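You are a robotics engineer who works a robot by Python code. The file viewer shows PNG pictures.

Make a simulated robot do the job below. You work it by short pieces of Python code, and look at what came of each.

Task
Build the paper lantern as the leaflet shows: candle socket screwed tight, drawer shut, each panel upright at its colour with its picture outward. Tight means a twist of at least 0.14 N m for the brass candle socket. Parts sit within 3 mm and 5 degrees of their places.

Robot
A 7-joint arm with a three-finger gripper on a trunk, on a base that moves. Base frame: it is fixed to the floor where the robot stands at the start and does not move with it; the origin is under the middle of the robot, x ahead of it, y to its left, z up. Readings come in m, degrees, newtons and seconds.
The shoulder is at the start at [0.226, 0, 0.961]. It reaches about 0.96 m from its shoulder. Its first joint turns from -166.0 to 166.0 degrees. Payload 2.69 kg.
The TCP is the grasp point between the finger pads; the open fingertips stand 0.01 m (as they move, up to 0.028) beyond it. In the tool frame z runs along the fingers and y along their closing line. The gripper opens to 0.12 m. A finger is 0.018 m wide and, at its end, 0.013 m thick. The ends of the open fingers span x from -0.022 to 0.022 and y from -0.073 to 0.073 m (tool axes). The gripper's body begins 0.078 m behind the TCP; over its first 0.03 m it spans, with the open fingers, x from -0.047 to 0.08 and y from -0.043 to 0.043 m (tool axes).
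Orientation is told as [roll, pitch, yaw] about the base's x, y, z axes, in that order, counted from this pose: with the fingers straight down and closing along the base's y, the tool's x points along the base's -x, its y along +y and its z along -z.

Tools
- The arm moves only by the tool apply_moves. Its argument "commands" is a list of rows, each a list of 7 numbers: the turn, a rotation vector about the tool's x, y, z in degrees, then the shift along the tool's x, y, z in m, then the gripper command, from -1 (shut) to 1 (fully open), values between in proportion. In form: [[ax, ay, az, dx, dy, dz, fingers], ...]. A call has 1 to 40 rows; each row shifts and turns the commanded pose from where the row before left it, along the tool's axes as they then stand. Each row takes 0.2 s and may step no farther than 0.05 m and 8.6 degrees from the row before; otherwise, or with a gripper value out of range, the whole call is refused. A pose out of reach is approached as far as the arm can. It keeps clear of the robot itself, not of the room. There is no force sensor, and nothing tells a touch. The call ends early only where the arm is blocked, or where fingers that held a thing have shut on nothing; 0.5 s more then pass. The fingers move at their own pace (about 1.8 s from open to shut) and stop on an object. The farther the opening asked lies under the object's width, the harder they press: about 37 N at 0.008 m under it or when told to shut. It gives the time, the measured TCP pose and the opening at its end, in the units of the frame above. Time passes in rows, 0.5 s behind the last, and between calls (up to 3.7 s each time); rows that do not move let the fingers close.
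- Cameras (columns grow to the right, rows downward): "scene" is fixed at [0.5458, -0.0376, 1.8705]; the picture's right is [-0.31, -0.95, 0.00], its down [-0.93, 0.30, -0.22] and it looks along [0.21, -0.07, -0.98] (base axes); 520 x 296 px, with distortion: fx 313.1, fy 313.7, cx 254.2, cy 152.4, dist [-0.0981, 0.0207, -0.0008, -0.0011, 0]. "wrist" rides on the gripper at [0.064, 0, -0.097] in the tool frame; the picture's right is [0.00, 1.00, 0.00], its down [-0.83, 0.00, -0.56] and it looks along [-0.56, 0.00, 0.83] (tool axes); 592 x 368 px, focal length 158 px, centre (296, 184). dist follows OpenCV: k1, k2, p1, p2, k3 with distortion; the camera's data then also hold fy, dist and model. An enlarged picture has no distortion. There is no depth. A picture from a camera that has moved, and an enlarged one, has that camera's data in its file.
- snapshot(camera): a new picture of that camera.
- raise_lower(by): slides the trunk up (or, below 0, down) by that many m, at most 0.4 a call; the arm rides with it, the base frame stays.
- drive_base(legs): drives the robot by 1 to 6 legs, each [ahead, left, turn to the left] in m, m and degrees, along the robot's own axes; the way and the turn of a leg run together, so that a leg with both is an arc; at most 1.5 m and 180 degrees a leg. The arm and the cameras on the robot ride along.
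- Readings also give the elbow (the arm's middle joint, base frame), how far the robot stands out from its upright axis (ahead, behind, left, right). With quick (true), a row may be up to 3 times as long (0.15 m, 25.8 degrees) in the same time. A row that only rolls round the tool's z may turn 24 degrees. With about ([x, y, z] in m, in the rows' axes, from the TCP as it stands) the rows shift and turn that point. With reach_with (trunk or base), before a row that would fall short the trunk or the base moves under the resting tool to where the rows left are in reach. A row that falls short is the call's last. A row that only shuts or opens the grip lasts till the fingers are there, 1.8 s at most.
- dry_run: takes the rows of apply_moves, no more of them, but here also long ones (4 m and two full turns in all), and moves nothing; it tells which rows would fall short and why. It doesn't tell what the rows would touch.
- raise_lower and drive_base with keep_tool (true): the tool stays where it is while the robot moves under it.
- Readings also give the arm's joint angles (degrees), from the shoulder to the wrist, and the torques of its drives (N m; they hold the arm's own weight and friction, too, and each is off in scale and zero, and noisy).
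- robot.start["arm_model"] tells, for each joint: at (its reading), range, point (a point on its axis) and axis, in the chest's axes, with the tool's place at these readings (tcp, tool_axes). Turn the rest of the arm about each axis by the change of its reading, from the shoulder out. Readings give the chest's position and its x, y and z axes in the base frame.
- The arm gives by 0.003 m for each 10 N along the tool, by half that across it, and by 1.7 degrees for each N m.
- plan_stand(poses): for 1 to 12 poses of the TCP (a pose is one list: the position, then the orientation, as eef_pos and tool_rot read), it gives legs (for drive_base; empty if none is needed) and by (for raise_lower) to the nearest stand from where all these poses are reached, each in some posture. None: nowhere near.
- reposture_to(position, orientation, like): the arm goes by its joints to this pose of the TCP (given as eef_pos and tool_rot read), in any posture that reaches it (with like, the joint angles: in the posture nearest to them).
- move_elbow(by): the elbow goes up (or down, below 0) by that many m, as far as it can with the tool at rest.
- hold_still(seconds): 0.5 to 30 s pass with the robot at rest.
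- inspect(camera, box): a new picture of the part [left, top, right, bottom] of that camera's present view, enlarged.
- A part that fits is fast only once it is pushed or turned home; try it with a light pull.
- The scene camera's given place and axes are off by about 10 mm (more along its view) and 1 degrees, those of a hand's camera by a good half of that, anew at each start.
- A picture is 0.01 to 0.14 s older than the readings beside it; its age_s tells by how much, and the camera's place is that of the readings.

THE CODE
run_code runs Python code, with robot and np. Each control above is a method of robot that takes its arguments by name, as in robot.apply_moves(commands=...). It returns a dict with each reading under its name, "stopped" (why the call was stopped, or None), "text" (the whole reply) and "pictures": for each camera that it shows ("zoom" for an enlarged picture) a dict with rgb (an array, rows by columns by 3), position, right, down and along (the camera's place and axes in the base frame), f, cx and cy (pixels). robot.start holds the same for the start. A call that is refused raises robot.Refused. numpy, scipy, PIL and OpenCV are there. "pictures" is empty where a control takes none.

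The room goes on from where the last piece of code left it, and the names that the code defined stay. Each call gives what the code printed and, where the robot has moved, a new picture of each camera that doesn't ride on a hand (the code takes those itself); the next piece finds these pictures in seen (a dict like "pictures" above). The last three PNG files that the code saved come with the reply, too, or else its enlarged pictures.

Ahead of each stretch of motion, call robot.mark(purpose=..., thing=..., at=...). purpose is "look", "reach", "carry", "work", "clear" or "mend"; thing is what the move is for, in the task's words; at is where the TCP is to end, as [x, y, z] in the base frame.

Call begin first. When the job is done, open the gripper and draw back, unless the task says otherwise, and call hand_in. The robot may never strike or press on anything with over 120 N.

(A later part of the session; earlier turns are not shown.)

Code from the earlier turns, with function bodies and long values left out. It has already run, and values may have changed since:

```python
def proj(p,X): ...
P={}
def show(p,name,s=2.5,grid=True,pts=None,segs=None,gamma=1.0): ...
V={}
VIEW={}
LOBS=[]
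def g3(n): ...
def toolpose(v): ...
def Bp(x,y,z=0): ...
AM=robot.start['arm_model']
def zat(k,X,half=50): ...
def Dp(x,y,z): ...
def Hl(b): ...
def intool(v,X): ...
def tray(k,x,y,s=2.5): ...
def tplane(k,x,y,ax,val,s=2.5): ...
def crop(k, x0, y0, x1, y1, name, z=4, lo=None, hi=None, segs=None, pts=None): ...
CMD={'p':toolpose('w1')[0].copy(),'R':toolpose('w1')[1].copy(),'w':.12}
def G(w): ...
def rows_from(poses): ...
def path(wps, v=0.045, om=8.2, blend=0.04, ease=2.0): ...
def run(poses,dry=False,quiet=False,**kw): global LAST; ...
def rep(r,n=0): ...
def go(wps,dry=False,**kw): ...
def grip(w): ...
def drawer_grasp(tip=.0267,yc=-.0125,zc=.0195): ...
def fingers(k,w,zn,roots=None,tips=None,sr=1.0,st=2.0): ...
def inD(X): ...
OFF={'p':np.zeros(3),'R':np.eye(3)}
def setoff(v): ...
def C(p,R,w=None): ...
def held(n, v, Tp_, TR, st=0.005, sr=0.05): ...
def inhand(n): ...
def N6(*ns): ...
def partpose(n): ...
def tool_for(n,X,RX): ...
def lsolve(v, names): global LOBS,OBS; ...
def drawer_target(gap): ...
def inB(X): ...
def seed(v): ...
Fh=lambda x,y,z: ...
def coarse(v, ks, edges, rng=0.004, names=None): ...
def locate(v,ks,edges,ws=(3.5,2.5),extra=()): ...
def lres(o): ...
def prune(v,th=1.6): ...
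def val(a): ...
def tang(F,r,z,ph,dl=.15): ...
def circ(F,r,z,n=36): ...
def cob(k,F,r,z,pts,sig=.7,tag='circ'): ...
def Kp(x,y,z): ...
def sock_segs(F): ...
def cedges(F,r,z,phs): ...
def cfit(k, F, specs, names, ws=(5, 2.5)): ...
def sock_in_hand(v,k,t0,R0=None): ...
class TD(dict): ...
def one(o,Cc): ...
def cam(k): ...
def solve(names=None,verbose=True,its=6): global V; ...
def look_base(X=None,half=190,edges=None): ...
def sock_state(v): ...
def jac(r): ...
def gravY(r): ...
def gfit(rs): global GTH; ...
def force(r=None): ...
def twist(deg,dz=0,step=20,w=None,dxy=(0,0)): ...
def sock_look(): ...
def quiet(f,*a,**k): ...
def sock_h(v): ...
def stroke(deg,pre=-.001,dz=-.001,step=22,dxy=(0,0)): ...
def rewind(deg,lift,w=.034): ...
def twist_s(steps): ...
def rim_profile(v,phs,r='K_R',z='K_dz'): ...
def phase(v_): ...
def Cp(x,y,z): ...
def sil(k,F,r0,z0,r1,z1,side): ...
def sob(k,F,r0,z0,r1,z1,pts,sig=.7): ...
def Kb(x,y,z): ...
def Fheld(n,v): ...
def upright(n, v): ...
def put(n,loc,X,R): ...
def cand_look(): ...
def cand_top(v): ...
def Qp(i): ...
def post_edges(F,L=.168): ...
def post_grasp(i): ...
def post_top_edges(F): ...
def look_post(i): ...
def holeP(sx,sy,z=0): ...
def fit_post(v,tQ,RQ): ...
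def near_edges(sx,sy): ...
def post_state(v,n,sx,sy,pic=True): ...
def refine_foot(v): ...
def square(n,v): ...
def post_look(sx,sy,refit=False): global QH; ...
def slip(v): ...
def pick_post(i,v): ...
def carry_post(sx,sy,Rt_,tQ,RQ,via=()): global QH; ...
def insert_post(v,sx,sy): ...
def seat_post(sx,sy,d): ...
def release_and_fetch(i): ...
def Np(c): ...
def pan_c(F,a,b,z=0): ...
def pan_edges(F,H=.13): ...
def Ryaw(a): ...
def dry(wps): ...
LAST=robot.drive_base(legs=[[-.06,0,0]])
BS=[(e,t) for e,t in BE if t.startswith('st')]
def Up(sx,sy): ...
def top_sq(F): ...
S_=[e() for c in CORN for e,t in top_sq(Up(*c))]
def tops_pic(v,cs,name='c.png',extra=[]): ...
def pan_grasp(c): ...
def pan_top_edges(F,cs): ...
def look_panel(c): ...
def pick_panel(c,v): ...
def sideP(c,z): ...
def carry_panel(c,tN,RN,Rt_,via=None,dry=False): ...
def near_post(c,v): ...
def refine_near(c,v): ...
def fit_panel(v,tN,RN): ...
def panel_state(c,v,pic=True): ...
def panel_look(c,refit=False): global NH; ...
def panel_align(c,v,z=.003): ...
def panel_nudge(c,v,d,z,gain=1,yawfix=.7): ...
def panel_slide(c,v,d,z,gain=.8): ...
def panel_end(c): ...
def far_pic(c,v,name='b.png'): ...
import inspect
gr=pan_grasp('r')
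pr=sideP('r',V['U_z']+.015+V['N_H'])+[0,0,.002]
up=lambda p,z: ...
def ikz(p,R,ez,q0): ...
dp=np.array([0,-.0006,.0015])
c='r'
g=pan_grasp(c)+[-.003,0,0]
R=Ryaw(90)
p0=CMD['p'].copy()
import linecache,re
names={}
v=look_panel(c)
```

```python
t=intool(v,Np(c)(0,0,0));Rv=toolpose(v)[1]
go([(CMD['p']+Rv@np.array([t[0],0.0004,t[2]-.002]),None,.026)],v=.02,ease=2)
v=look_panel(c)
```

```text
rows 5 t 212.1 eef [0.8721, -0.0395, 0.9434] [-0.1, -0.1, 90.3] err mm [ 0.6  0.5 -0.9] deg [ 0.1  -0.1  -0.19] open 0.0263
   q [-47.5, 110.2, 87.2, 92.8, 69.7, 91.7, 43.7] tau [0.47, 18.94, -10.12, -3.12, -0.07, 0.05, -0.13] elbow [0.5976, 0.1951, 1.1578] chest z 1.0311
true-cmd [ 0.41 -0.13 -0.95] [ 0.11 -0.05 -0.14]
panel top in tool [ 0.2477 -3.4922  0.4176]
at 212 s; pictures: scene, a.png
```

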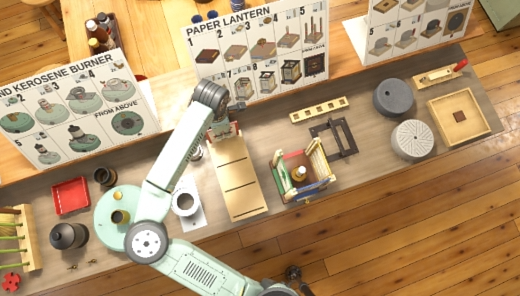

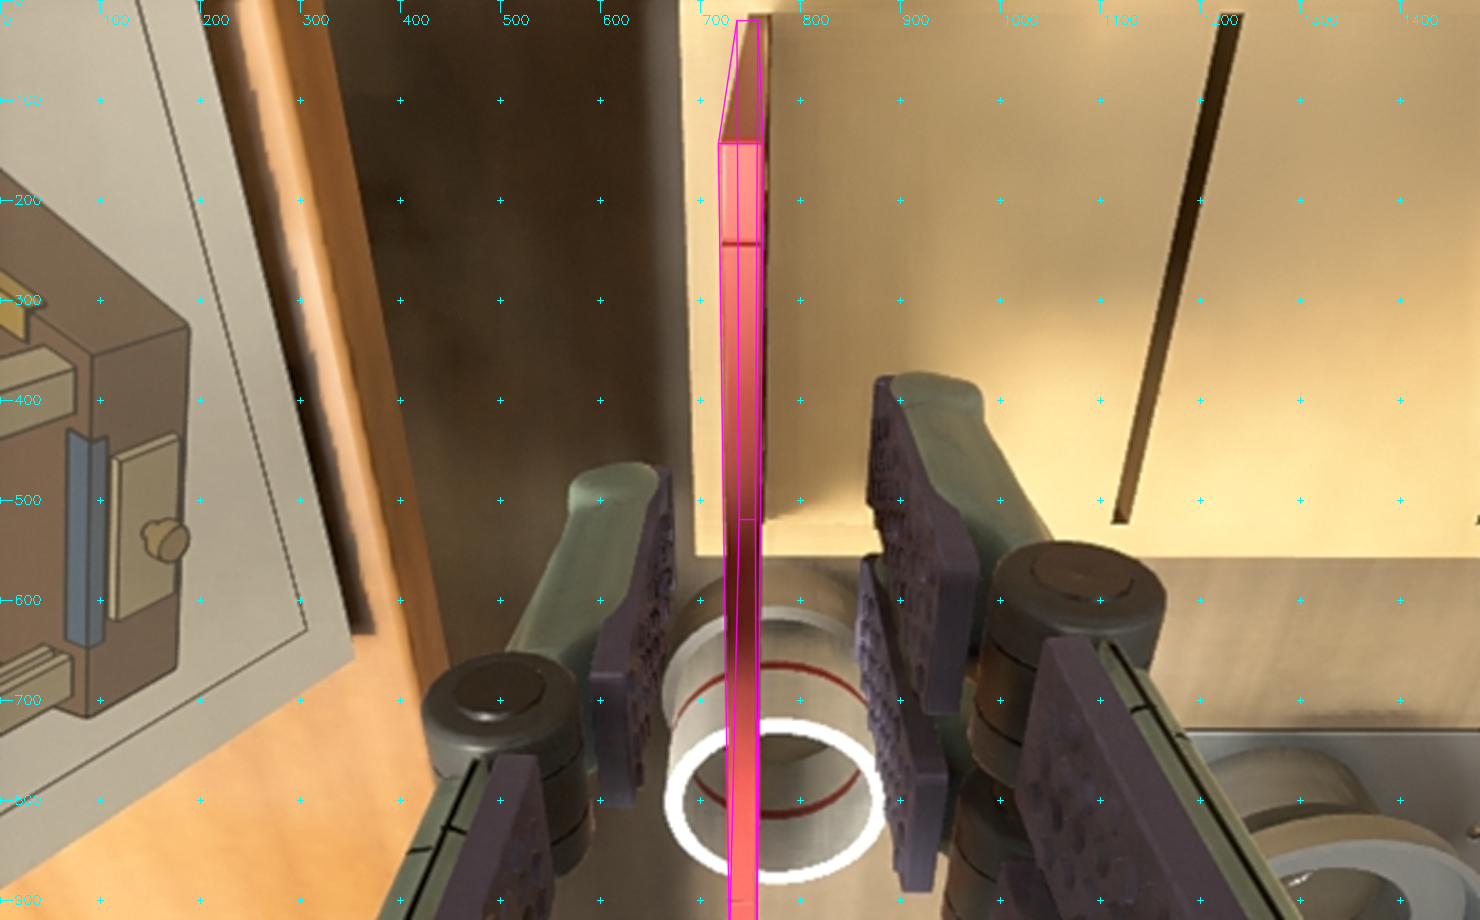

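```python
tN,RN=pick_panel(c,v)
assert .002<LAST['opening']<.007
Rt_=Ryaw(270);pp=sideP(c,V['U_z']+.015+V['N_H'])-Rt_@tN
robot.mark(purpose='carry',thing='red panel',at=(pp-[0,0,.175]).tolist())
OFF['p']=np.array([0,-.0005,0]);OFF['R']=np.eye(3);p0=CMD['p'].copy();zt=pp[2]+.011
w=[(np.array([p0[0],p0[1],1.075]),None,None),(np.array([.815,-.115,zt]),Ryaw(180),None),C(pp+[0,0,.011],Rt_),C(pp,Rt_)]
go(w,blend=[.035,.03,.008],v=.04,ease=3)
v=look_base(Bp(0,0,.05),150,BS); refine_near(c,v); NH=fit_panel(v,tN,RN); d=panel_state(c,v)
show(v+'_base','b.png',s=2,segs=S_+[e() for e,t in BS])
F=Fheld(NH,v);show(v+'_p','c.png',s=2,segs=S_+[e() for e,t in pan_edges(F,'N_H')]);print(inhand(NH))
```

```text
rows 1 t 213.1 eef [0.8721, -0.0396, 0.9433] [-0.1, -0.1, 90.3] err mm [ 0.6  0.4 -1. ] deg [ 0.1  -0.1  -0.19] open 0.0041
   q [-47.5, 110.1, 87.2, 92.8, 69.7, 91.7, 43.7] tau [0.59, 18.92, -10.42, -3.37, -0.05, -0.05, -0.09] elbow [0.5976, 0.1951, 1.1578] chest z 1.0311
rows 29 t 219.3 eef [0.7286, -0.2404, 1.1613] [0.1, -0.2, -89.6] err mm [-0.5  0.9  1.9] deg [-0.2  -0.1  -0.09] open 0.0041
   q [-25.6, 123.4, 65.2, 86.9, 54.9, 112.1, -166.2] tau [0.53, 14.87, -8.25, -4.3, -0.14, -0.06, -0.1] elbow [0.6233, 0.0665, 1.2411] chest z 1.0313
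rms 1.06 n 8
edges 8 kept 4
true-cmd [-0.4   1.79  1.28] [-0.04 -0.05  0.05]
panel edges [1, 1, 1, 1, 1, 1, 1, 1] res [np.float64(0.2), np.float64(0.1), np.float64(1.1), np.float64(0.7), np.float64(0.3), np.float64(1.7), np.float64(0.1), np.float64(0.6)]
NEAR mm [ 0.04  2.91 16.06] FAR mm [ 0.27  2.91 15.7 ] tilt [-0.16 -0.19]
(array([ 0.0003, -0.0001,  0.0005]), array([[ 0.0019,  1.    , -0.0041],
       [ 1.    , -0.0019, -0.0027],
       [-0.0027, -0.0041, -1.    ]]))
at 219 s; pictures: scene, a.png, b.png, c.png
```

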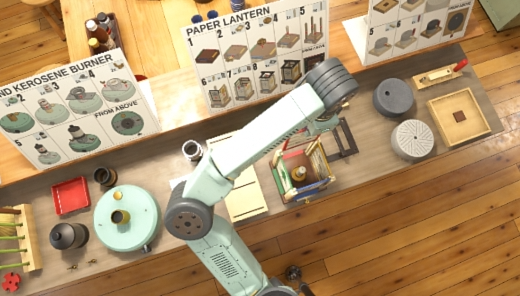

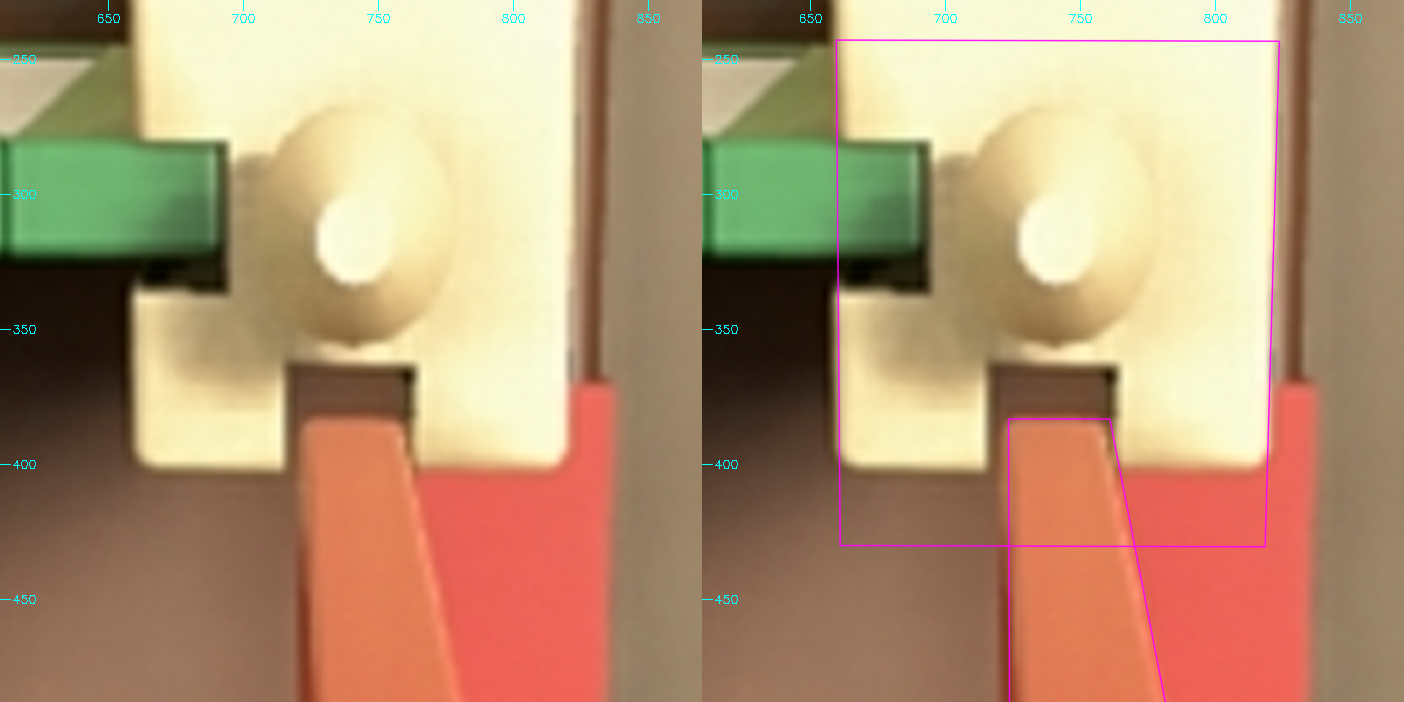

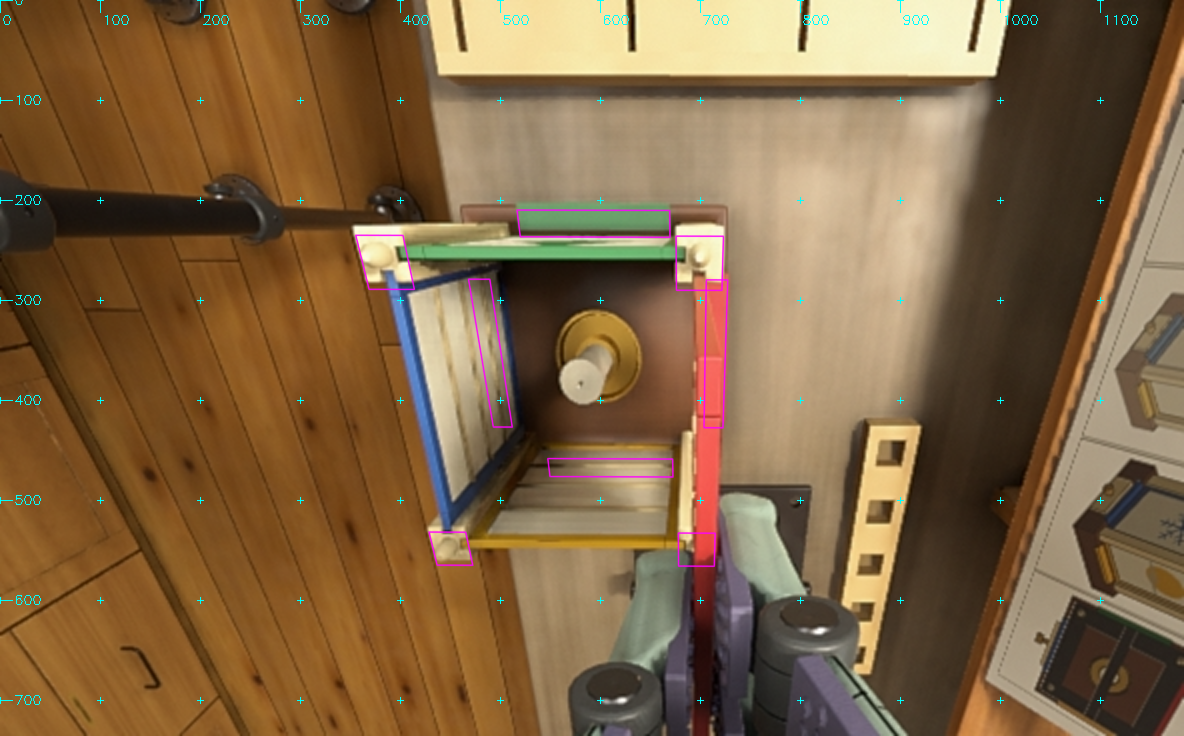

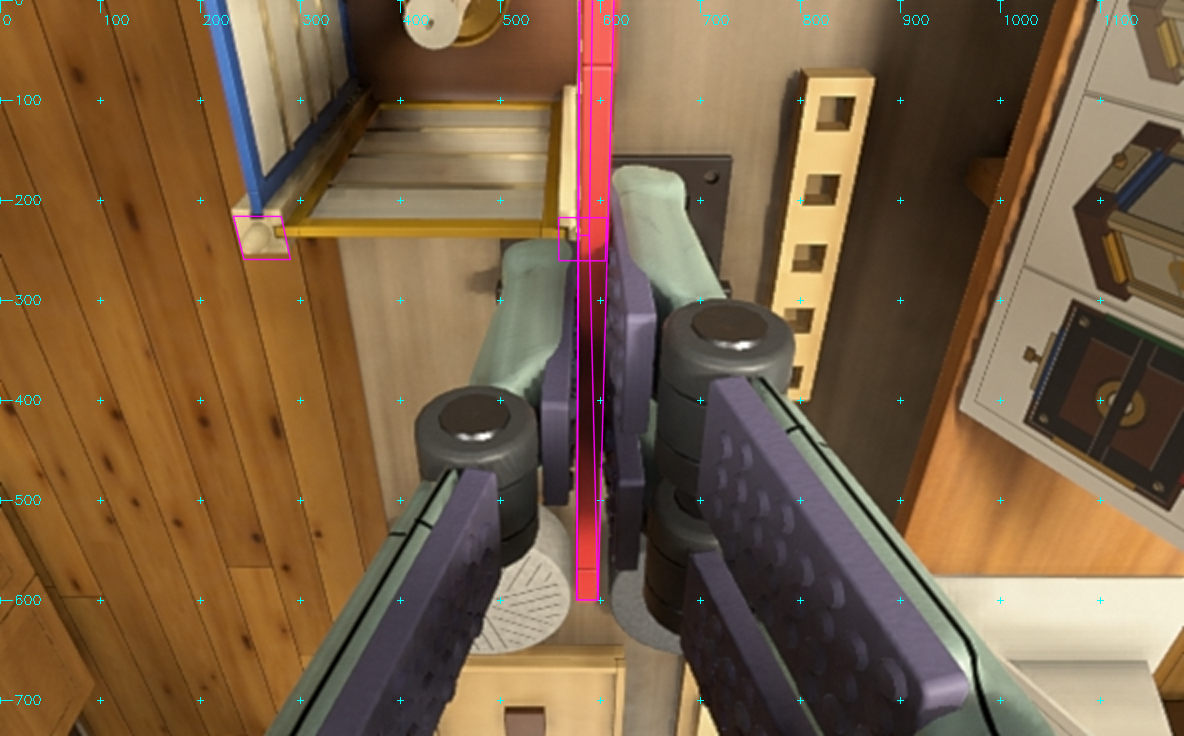

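```python
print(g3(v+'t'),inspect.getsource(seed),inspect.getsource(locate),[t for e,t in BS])
V[v+'t.y']-=.0028
LOBS[:]=[o for o in LOBS if not(o[0].startswith(v+'_') and o[4].startswith('L:'))]
BS_all=BS
refine_near(c,v);setoff(v);print(g3(v+'t'),g3(v+'r'));d=panel_state(c,v)
show(v+'_base','b.png',s=2,segs=S_+[e() for e,t in BS])
```

```text
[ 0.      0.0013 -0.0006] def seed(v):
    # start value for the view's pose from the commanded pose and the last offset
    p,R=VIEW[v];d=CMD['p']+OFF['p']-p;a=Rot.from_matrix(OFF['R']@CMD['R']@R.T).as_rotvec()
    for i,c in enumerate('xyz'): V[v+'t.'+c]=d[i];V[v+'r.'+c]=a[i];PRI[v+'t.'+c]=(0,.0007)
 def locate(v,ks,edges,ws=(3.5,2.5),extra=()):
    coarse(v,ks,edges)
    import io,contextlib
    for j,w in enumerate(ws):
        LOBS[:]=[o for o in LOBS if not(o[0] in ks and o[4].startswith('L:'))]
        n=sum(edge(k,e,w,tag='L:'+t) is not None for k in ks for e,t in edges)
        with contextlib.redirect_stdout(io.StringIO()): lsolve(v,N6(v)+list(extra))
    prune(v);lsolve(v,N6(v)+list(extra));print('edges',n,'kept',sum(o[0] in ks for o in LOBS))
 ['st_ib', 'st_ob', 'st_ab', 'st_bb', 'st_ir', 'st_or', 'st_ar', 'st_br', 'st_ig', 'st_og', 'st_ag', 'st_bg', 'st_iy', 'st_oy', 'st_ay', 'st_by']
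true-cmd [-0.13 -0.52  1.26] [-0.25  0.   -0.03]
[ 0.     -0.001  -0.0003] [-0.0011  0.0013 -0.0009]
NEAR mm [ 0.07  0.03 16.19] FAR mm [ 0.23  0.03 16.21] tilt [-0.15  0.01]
at 219 s; pictures: a.png, b.png
```

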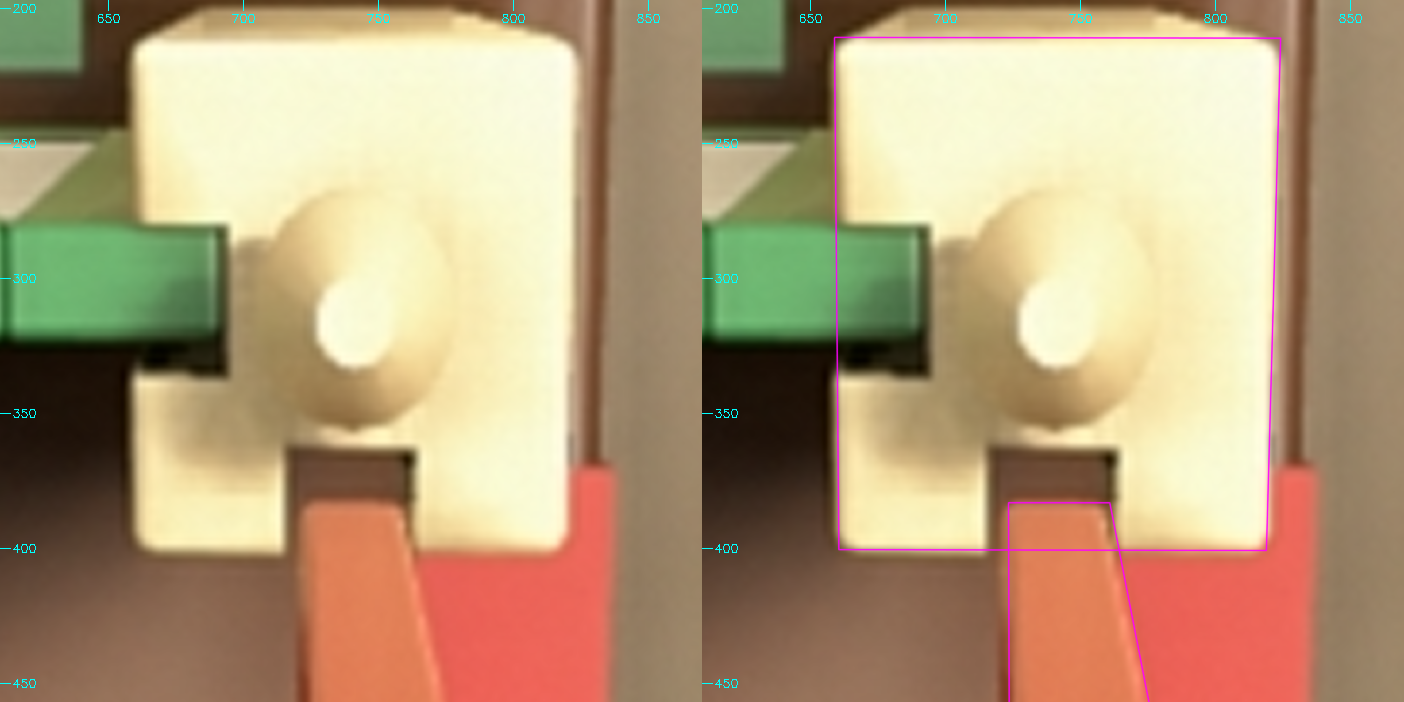

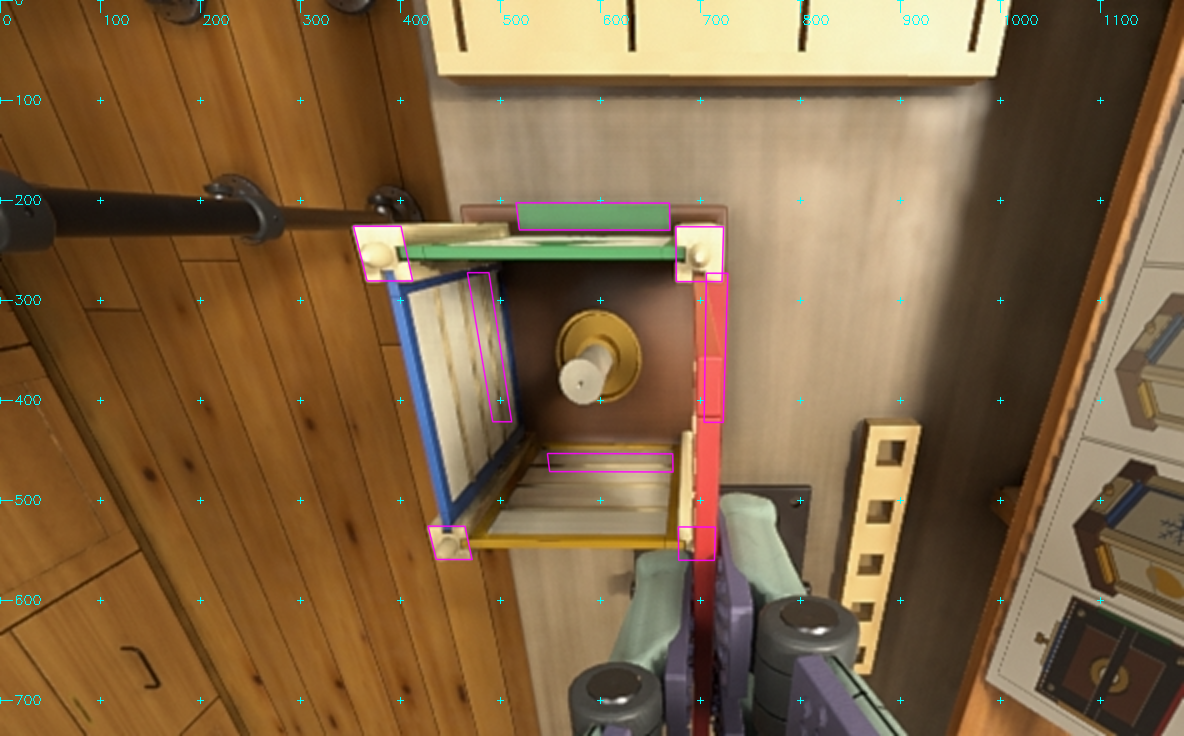

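```python
BS=[(e,t) for e,t in BS_all if t.endswith('g') or t in('st_or',)]+[(e,t+'A') for e,t in top_sq(Up(-1,1))]+[(e,t+'B') for e,t in top_sq(Up(-1,-1))]
go([(CMD['p']+[0,0,-.0135],None,0)],v=.005,ease=1); v,d=panel_look(c)
```

```text
rows 4 t 220.7 eef [0.7297, -0.2411, 1.1459] [0.0, -0.2, -89.7] err mm [0.6 0.2 0. ] deg [-0.2  -0.   -0.19] open 0.0041
   q [-26.4, 122.4, 65.8, 89.1, 55.3, 110.6, -166.7] tau [0.88, 15.17, -8.54, -4.8, 0.0, 0.09, -0.06] elbow [0.6225, 0.072, 1.235] chest z 1.0313
NEAR mm [0.62 0.5  1.16] FAR mm [0.67 0.5  1.2 ] tilt [-0.12  0.02]
true-cmd [ 0.46 -0.02 -0.26] [-0.26  0.04 -0.08]
force by hand [-0.2  0.  -0.5] twist 0.048
at 221 s; pictures: scene, a.png
```

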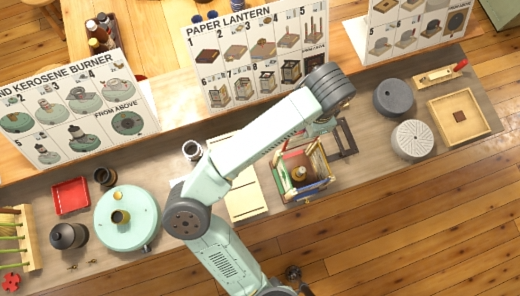

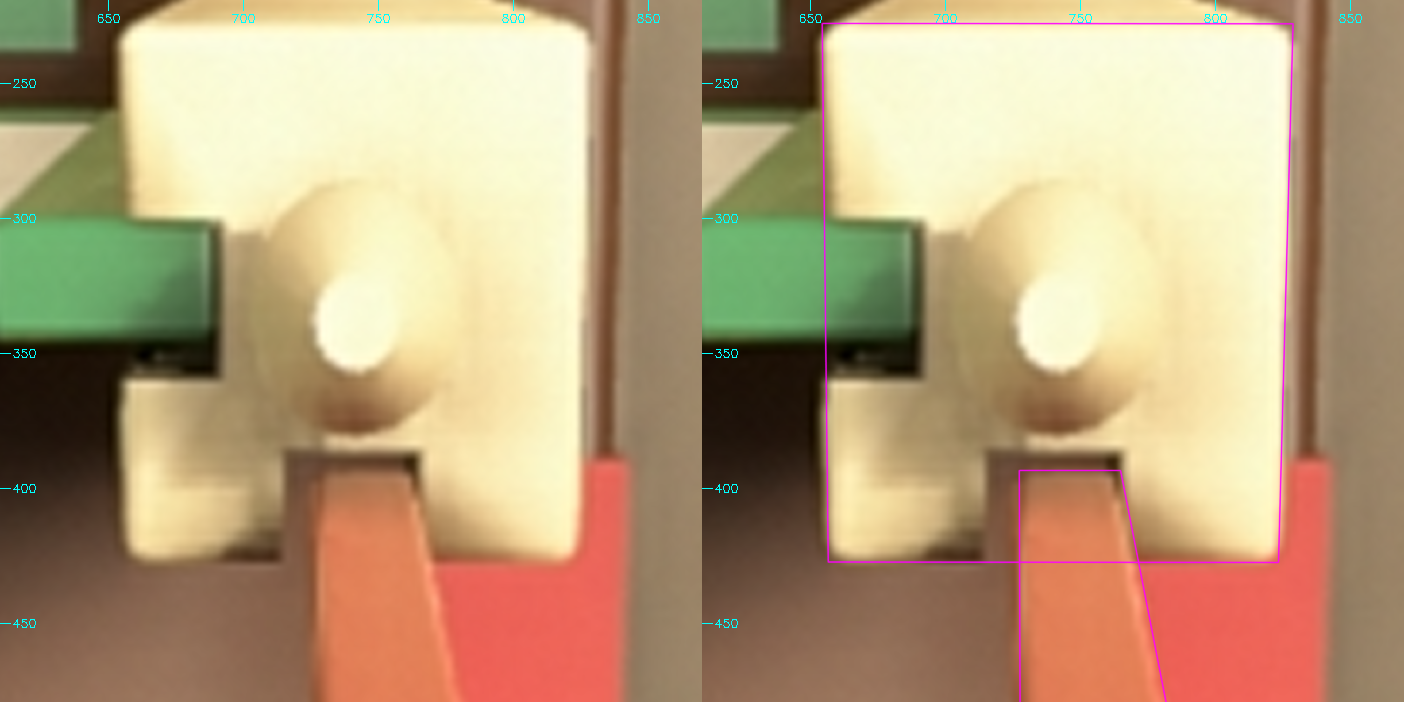

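```python
robot.mark(purpose='work',thing='red panel',at=[0.729,-0.242,0.986])
p0=CMD['p']+[-.0003,-.0003,0]
run([(p0+[0,0,z],CMD['R'],0) for z in(-.0003,-.0012,-.003,-.005,-.007)]); v,d=panel_look(c)
```

```text
rows 5 t 222.2 eef [0.7294, -0.2418, 1.141] [0.0, -0.2, -89.7] err mm [ 0.6 -0.2  2.1] deg [-0.2  -0.   -0.19] open 0.0041
   q [-26.5, 122.1, 66.1, 89.9, 55.5, 110.0, -166.9] tau [0.73, 15.21, -8.67, -4.7, -0.04, 0.0, -0.09] elbow [0.6205, 0.072, 1.2328] chest z 1.0313
NEAR mm [ 0.76 -0.32 -4.1 ] FAR mm [ 0.78 -0.32 -4.03] tilt [-0.15  0.04]
true-cmd [ 0.8  -0.5   1.49] [-0.27  0.   -0.1 ]
force by hand [-0.2 -0.1 -0.5] twist 0.018
at 222 s; pictures: scene, a.png
```

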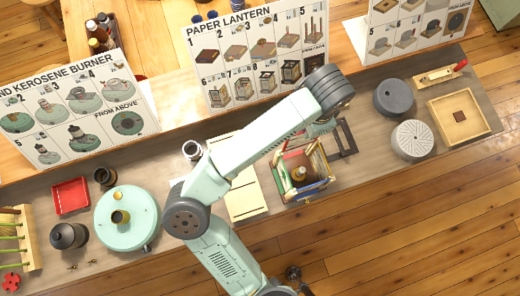

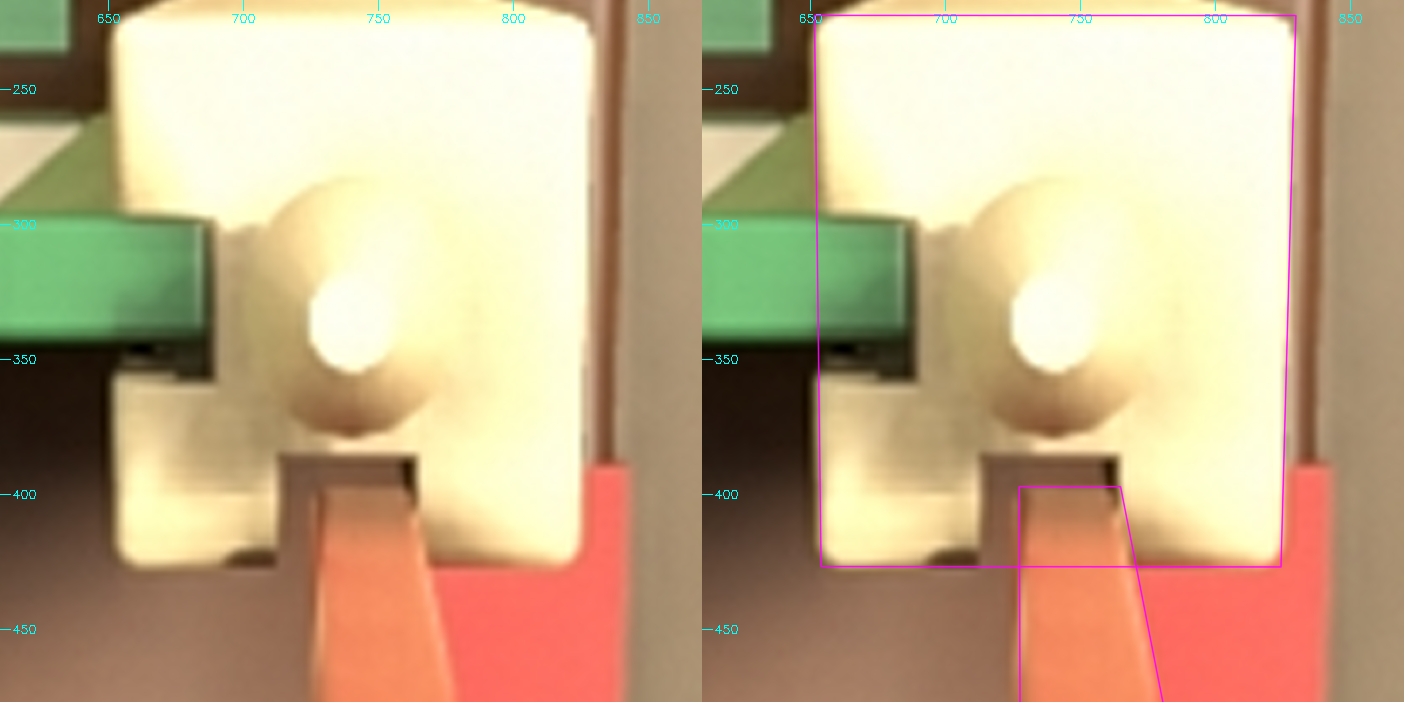

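```python
cx=np.array([.0002,0,0]);panel_slide(c,v,d-cx,-.085); v,d=panel_look(c)
F=Fheld(NH,v);k=v+'_p';zat(k,F(0,0.02,0),125);show(k,'b.png',s=2,segs=S_+[e() for e,t in pan_edges(F,'N_H')])
```

```text
rows 7 t 224.1 eef [0.7283, -0.2414, 1.0609] [0.0, -0.2, -89.7] err mm [-0.1 -0.   3. ] deg [-0.2  -0.   -0.18] open 0.0041
   q [-29.0, 116.1, 70.0, 101.1, 59.8, 102.3, -170.3] tau [0.76, 15.32, -9.47, -4.5, -0.04, 0.04, -0.07] elbow [0.6373, 0.0969, 1.197] chest z 1.0318
NEAR mm [ -0.65  -0.38 -85.12] FAR mm [ -0.55  -0.38 -85.01] tilt [-0.15  0.06]
true-cmd [-0.11 -0.76  1.43] [-0.29  0.   -0.05]
force by hand [-0.2  0.  -0.1] twist 0.038
at 224 s; pictures: scene, a.png, b.png
```

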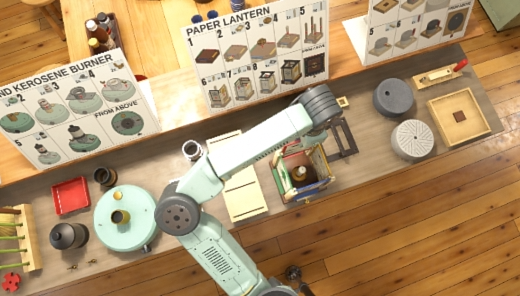

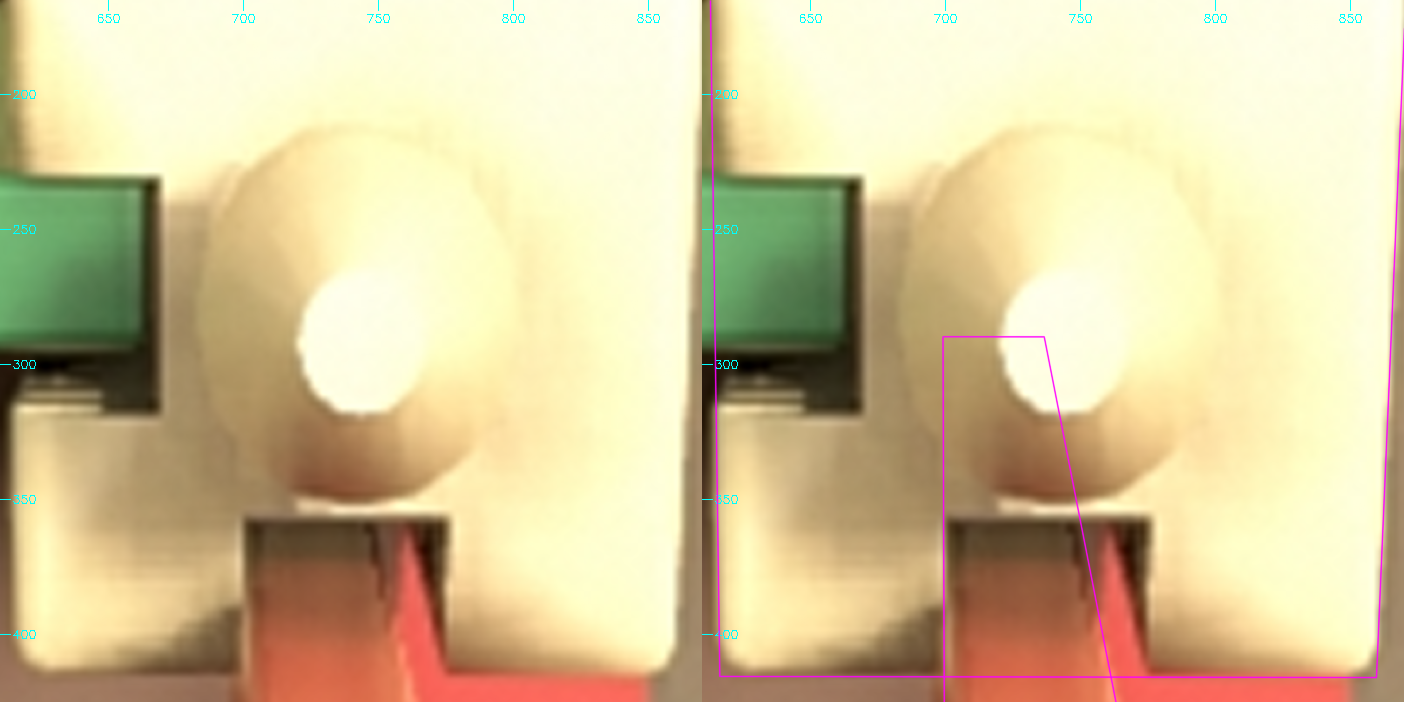

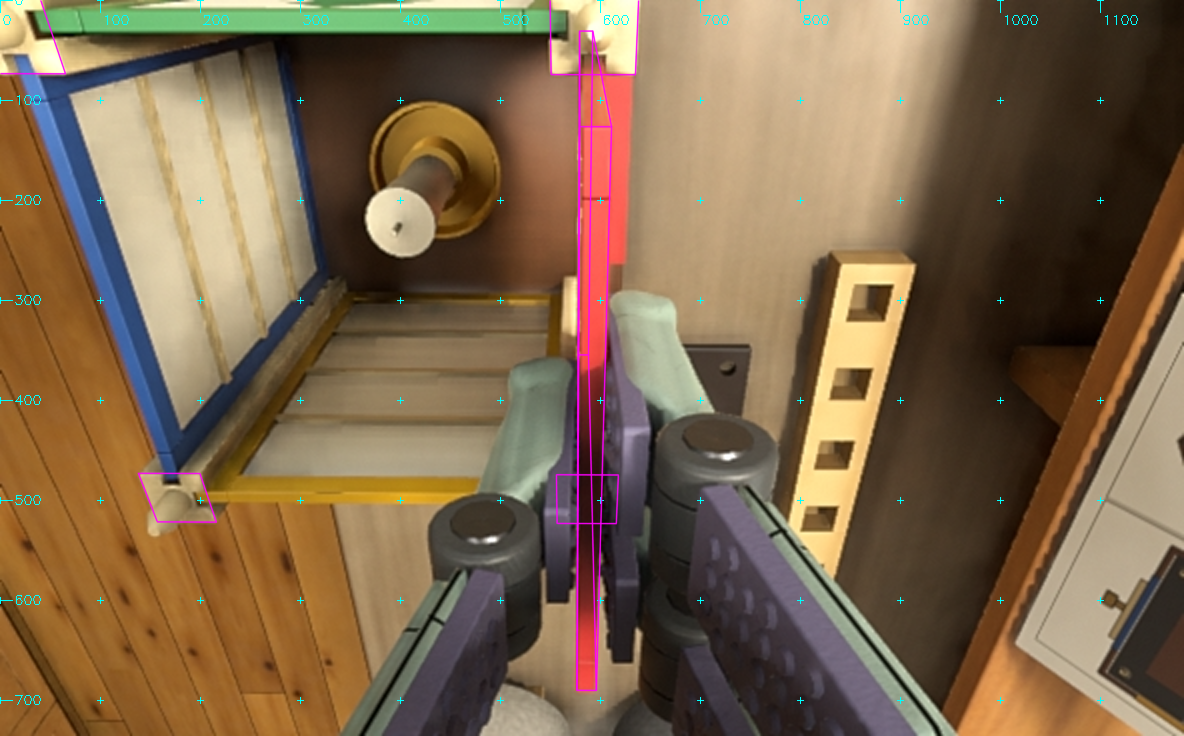

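```python
panel_slide(c,v,d-cx,-.1605,gain=.7); v,d=panel_end(c); far_pic(c,v)
```

```text
rows 7 t 225.7 eef [0.73, -0.242, 0.9854] [0.0, -0.1, -89.7] err mm [ 1.1 -0.9  2.9] deg [-0.1  -0.   -0.15] open 0.0041
   q [-30.1, 111.0, 75.7, 108.2, 65.5, 96.1, -172.3] tau [0.89, 15.0, -7.31, -2.83, 0.04, -0.04, -0.16] elbow [0.649, 0.1071, 1.1707] chest z 1.0317
NEAR mm [   1.63    1.12 -159.17] FAR mm [   1.63    1.12 -159.32] tilt [-0.2  -0.08]
true-cmd [1.4  0.09 2.68] [-0.15 -0.05 -0.06]
force by hand [ 0.1 -0.2 -6.5] twist -0.052
at 226 s; pictures: scene, a.png, b.png
```

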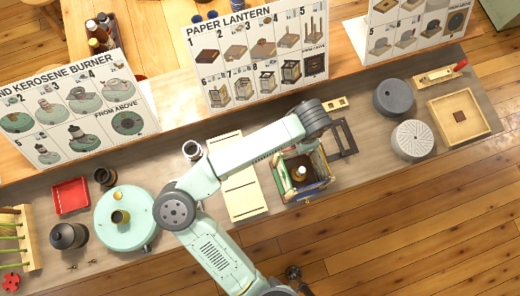

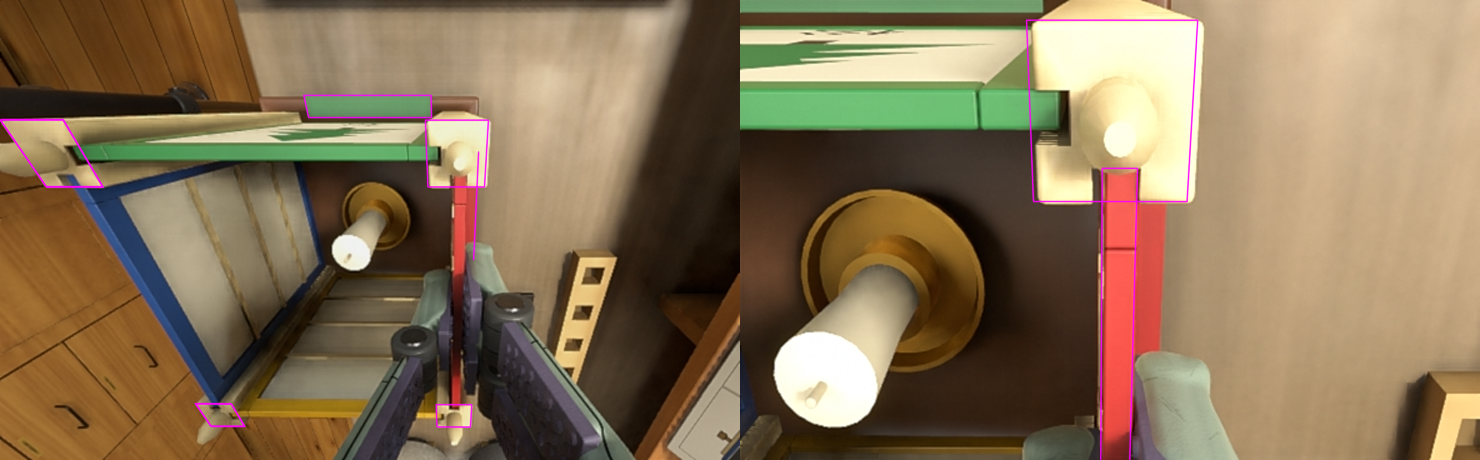

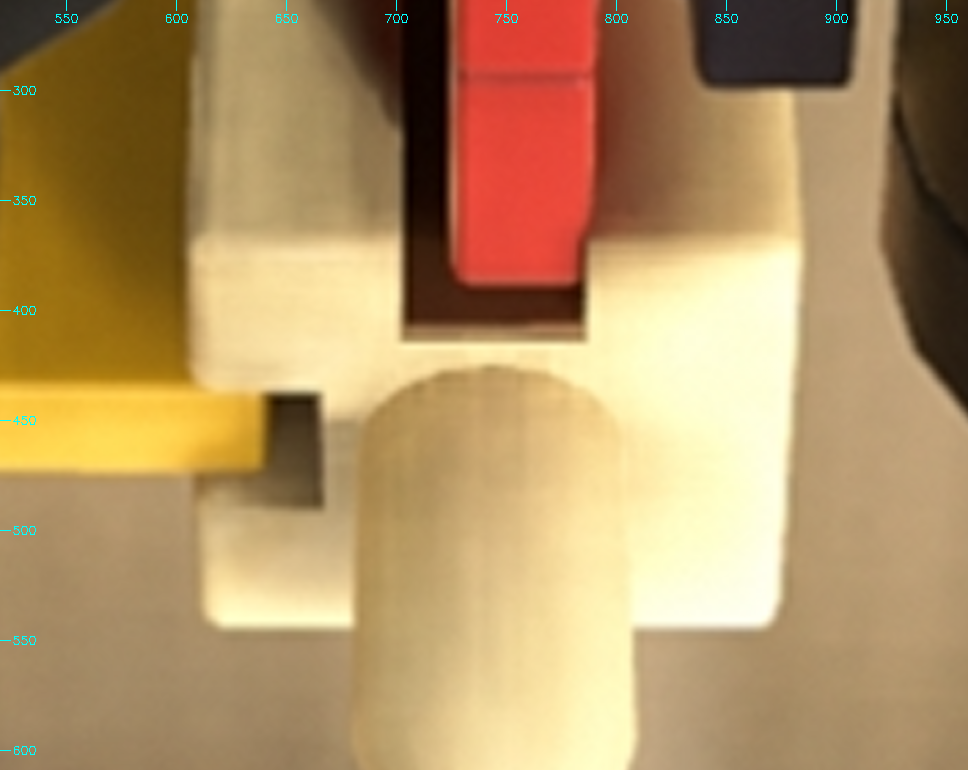

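```python
print({k:round(x,4) for k,x in V.items() if k.startswith('fh') or k.startswith('F')})
X=np.array([.752,-.418,.80])
for k in P:
    if k.split('_')[0] in VIEW or k[0]=='s':
        try: p=cam(k)
        except Exception: continue
        dd=(X-p['position'])@p['along']
        if dd<.02: continue
        q=proj(p,X[None])[0];H,W=p['rgb'].shape[:2];sc=p['f']/dd/1000
        if 20<q[0]<W-20 and 20<q[1]<H-20 and sc>.75: print(k,q.round(),round(sc,2),p['position'].round(2))
```

```text
{'fh1.x': 0.691, 'fh1.y': -0.359, 'fh1.z': 0.7869, 'fh2.x': 0.8134, 'fh2.y': -0.3588, 'fh2.z': 0.785, 'fh3.x': 0.8124, 'fh3.y': -0.4783, 'fh3.z': 0.7865, 'F_tip': 0.0099, 'F_hw': 0.0087, 'F_xc': 0.013, 'F_yo': 0.0018, 'F_yt': 0.0001, 'F_L': 0.0463, 'F_hwt': 0.0093, 'F_z2': 0.0277}
w0_posts [148. 121.] 1.44 [ 0.38 -0.21  1.12]
w0_f1 [412. 319.] 1.36 [ 0.38 -0.21  1.12]
w13_base [449. 285.] 0.94 [ 0.7  -0.18  1.  ]
w14_base [453. 285.] 0.97 [ 0.7  -0.18  0.99]
w15_base [455. 287.] 0.98 [ 0.7  -0.18  0.98]
w16_base [456. 287.] 0.99 [ 0.7  -0.18  0.98]
w18_full [151. 167.] 0.77 [ 0.6  -0.27  0.98]
w18_base [ 65. 214.] 1.2 [ 0.6  -0.27  0.98]
w19_base [354. 334.] 0.85 [ 0.66 -0.17  0.98]
w20_base [462. 284.] 1.0 [ 0.71 -0.18  0.98]
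w21_base [353. 333.] 0.85 [ 0.66 -0.17  0.98]
w22_base [353. 334.] 0.85 [ 0.66 -0.17  0.98]
w23_base [461. 284.] 1.0 [ 0.71 -0.18  0.98]
w24_base [354. 334.] 0.85 [ 0.66 -0.17  0.98]
w25_base [462. 283.] 1.0 [ 0.71 -0.18  0.98]
w26_base [354. 334.] 0.85 [ 0.66 -0.17  0.98]
w31_full [177. 140.] 0.78 [ 0.8  -0.21  0.95]
w32_full [154. 150.] 0.9 [ 0.81 -0.22  0.92]
w33_base [117. 184.] 0.93 [ 0.56 -0.26  1.01]
w34_base [115. 190.] 0.94 [ 0.56 -0.26  1.  ]
w35_base [111. 198.] 0.96 [ 0.56 -0.26  0.99]
w36_base [105. 208.] 0.99 [ 0.55 -0.26  0.98]
w37_base [105. 208.] 0.99 [ 0.55 -0.26  0.98]
w38_base [106. 207.] 0.98 [ 0.56 -0.26  0.98]
w39_base [104. 207.] 0.99 [ 0.55 -0.27  0.98]
w40_base [105. 208.] 0.99 [ 0.56 -0.26  0.98]
w41_p [450. 207.] 1.25 [ 0.88 -0.57  1.11]
w42_p [465. 197.] 1.37 [ 0.88 -0.57  1.07]
w43_base [140. 243.] 0.93 [ 0.54 -0.19  1.12]
w43_p [ 28. 231.] 1.1 [ 0.54 -0.19  1.12]
w44_base [141. 244.] 0.94 [ 0.54 -0.19  1.12]
w45_base [141. 244.] 0.95 [ 0.54 -0.19  1.11]
w46_base [138. 245.] 0.96 [ 0.54 -0.18  1.11]
w47_base [132. 245.] 1.0 [ 0.54 -0.18  1.09]
w48_base [131. 244.] 1.01 [ 0.54 -0.18  1.09]
w49_base [132. 245.] 1.0 [ 0.54 -0.18  1.09]
w50_p [486. 132.] 1.51 [ 0.88 -0.52  1.07]
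w51_base [117. 244.] 0.94 [ 0.54 -0.31  1.12]
w51_p [160. 232.] 1.11 [ 0.54 -0.31  1.12]
w52_base [116. 244.] 0.95 [ 0.54 -0.31  1.11]
w53_base [112. 245.] 0.96 [ 0.54 -0.31  1.11]
w54_base [102. 246.] 1.01 [ 0.54 -0.31  1.08]
w54_p [ 30. 197.] 2.2 [ 0.54 -0.31  1.08]
w55_p [498.  59.] 1.63 [ 0.88 -0.48  1.07]
s71_top [393.  22.] 1.28 [ 0.55 -0.04  1.88]
w67_base [444. 101.] 0.82 [ 0.74 -0.3   1.26]
w67_near [552.  58.] 2.24 [ 0.74 -0.3   1.26]
s72_top [291.  60.] 1.42 [ 0.55 -0.04  1.88]
w68_base [448.  98.] 0.84 [ 0.74 -0.3   1.25]
w68_near [561.  54.] 2.3 [ 0.74 -0.3   1.25]
w69_base [449.  97.] 0.85 [ 0.74 -0.3   1.25]
w69_near [561.  54.] 2.32 [ 0.74 -0.3   1.25]
w70_base [453.  96.] 0.87 [ 0.74 -0.3   1.24]
w70_near [564.  51.] 2.37 [ 0.74 -0.3   1.24]
w71_base [489.  72.] 1.07 [ 0.74 -0.3   1.16]
w72_base [487.  73.] 1.05 [ 0.74 -0.3   1.09]
w83_p [85. 62.] 0.87 [ 0.6  -0.19  1.26]
w87_base [171. 234.] 0.81 [ 0.6  -0.18  1.16]
w87_p [ 40. 155.] 1.05 [ 0.6  -0.18  1.16]
w88_base [183. 224.] 0.76 [ 0.6  -0.18  1.09]
w92_p [306. 137.] 0.78 [ 0.73 -0.17  1.26]
w95_p [309. 236.] 0.85 [ 0.72 -0.17  1.16]
at 226 s; pictures: none, as the robot has not moved
```

```python
show('w42_p','a.png',2.5,gamma=.6);show('w53_base','b.png',2.5,gamma=.6);show('w18_base','c.png',2.5,gamma=.6)
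```

```text
at 226 s; pictures: a.png, b.png, c.png
```

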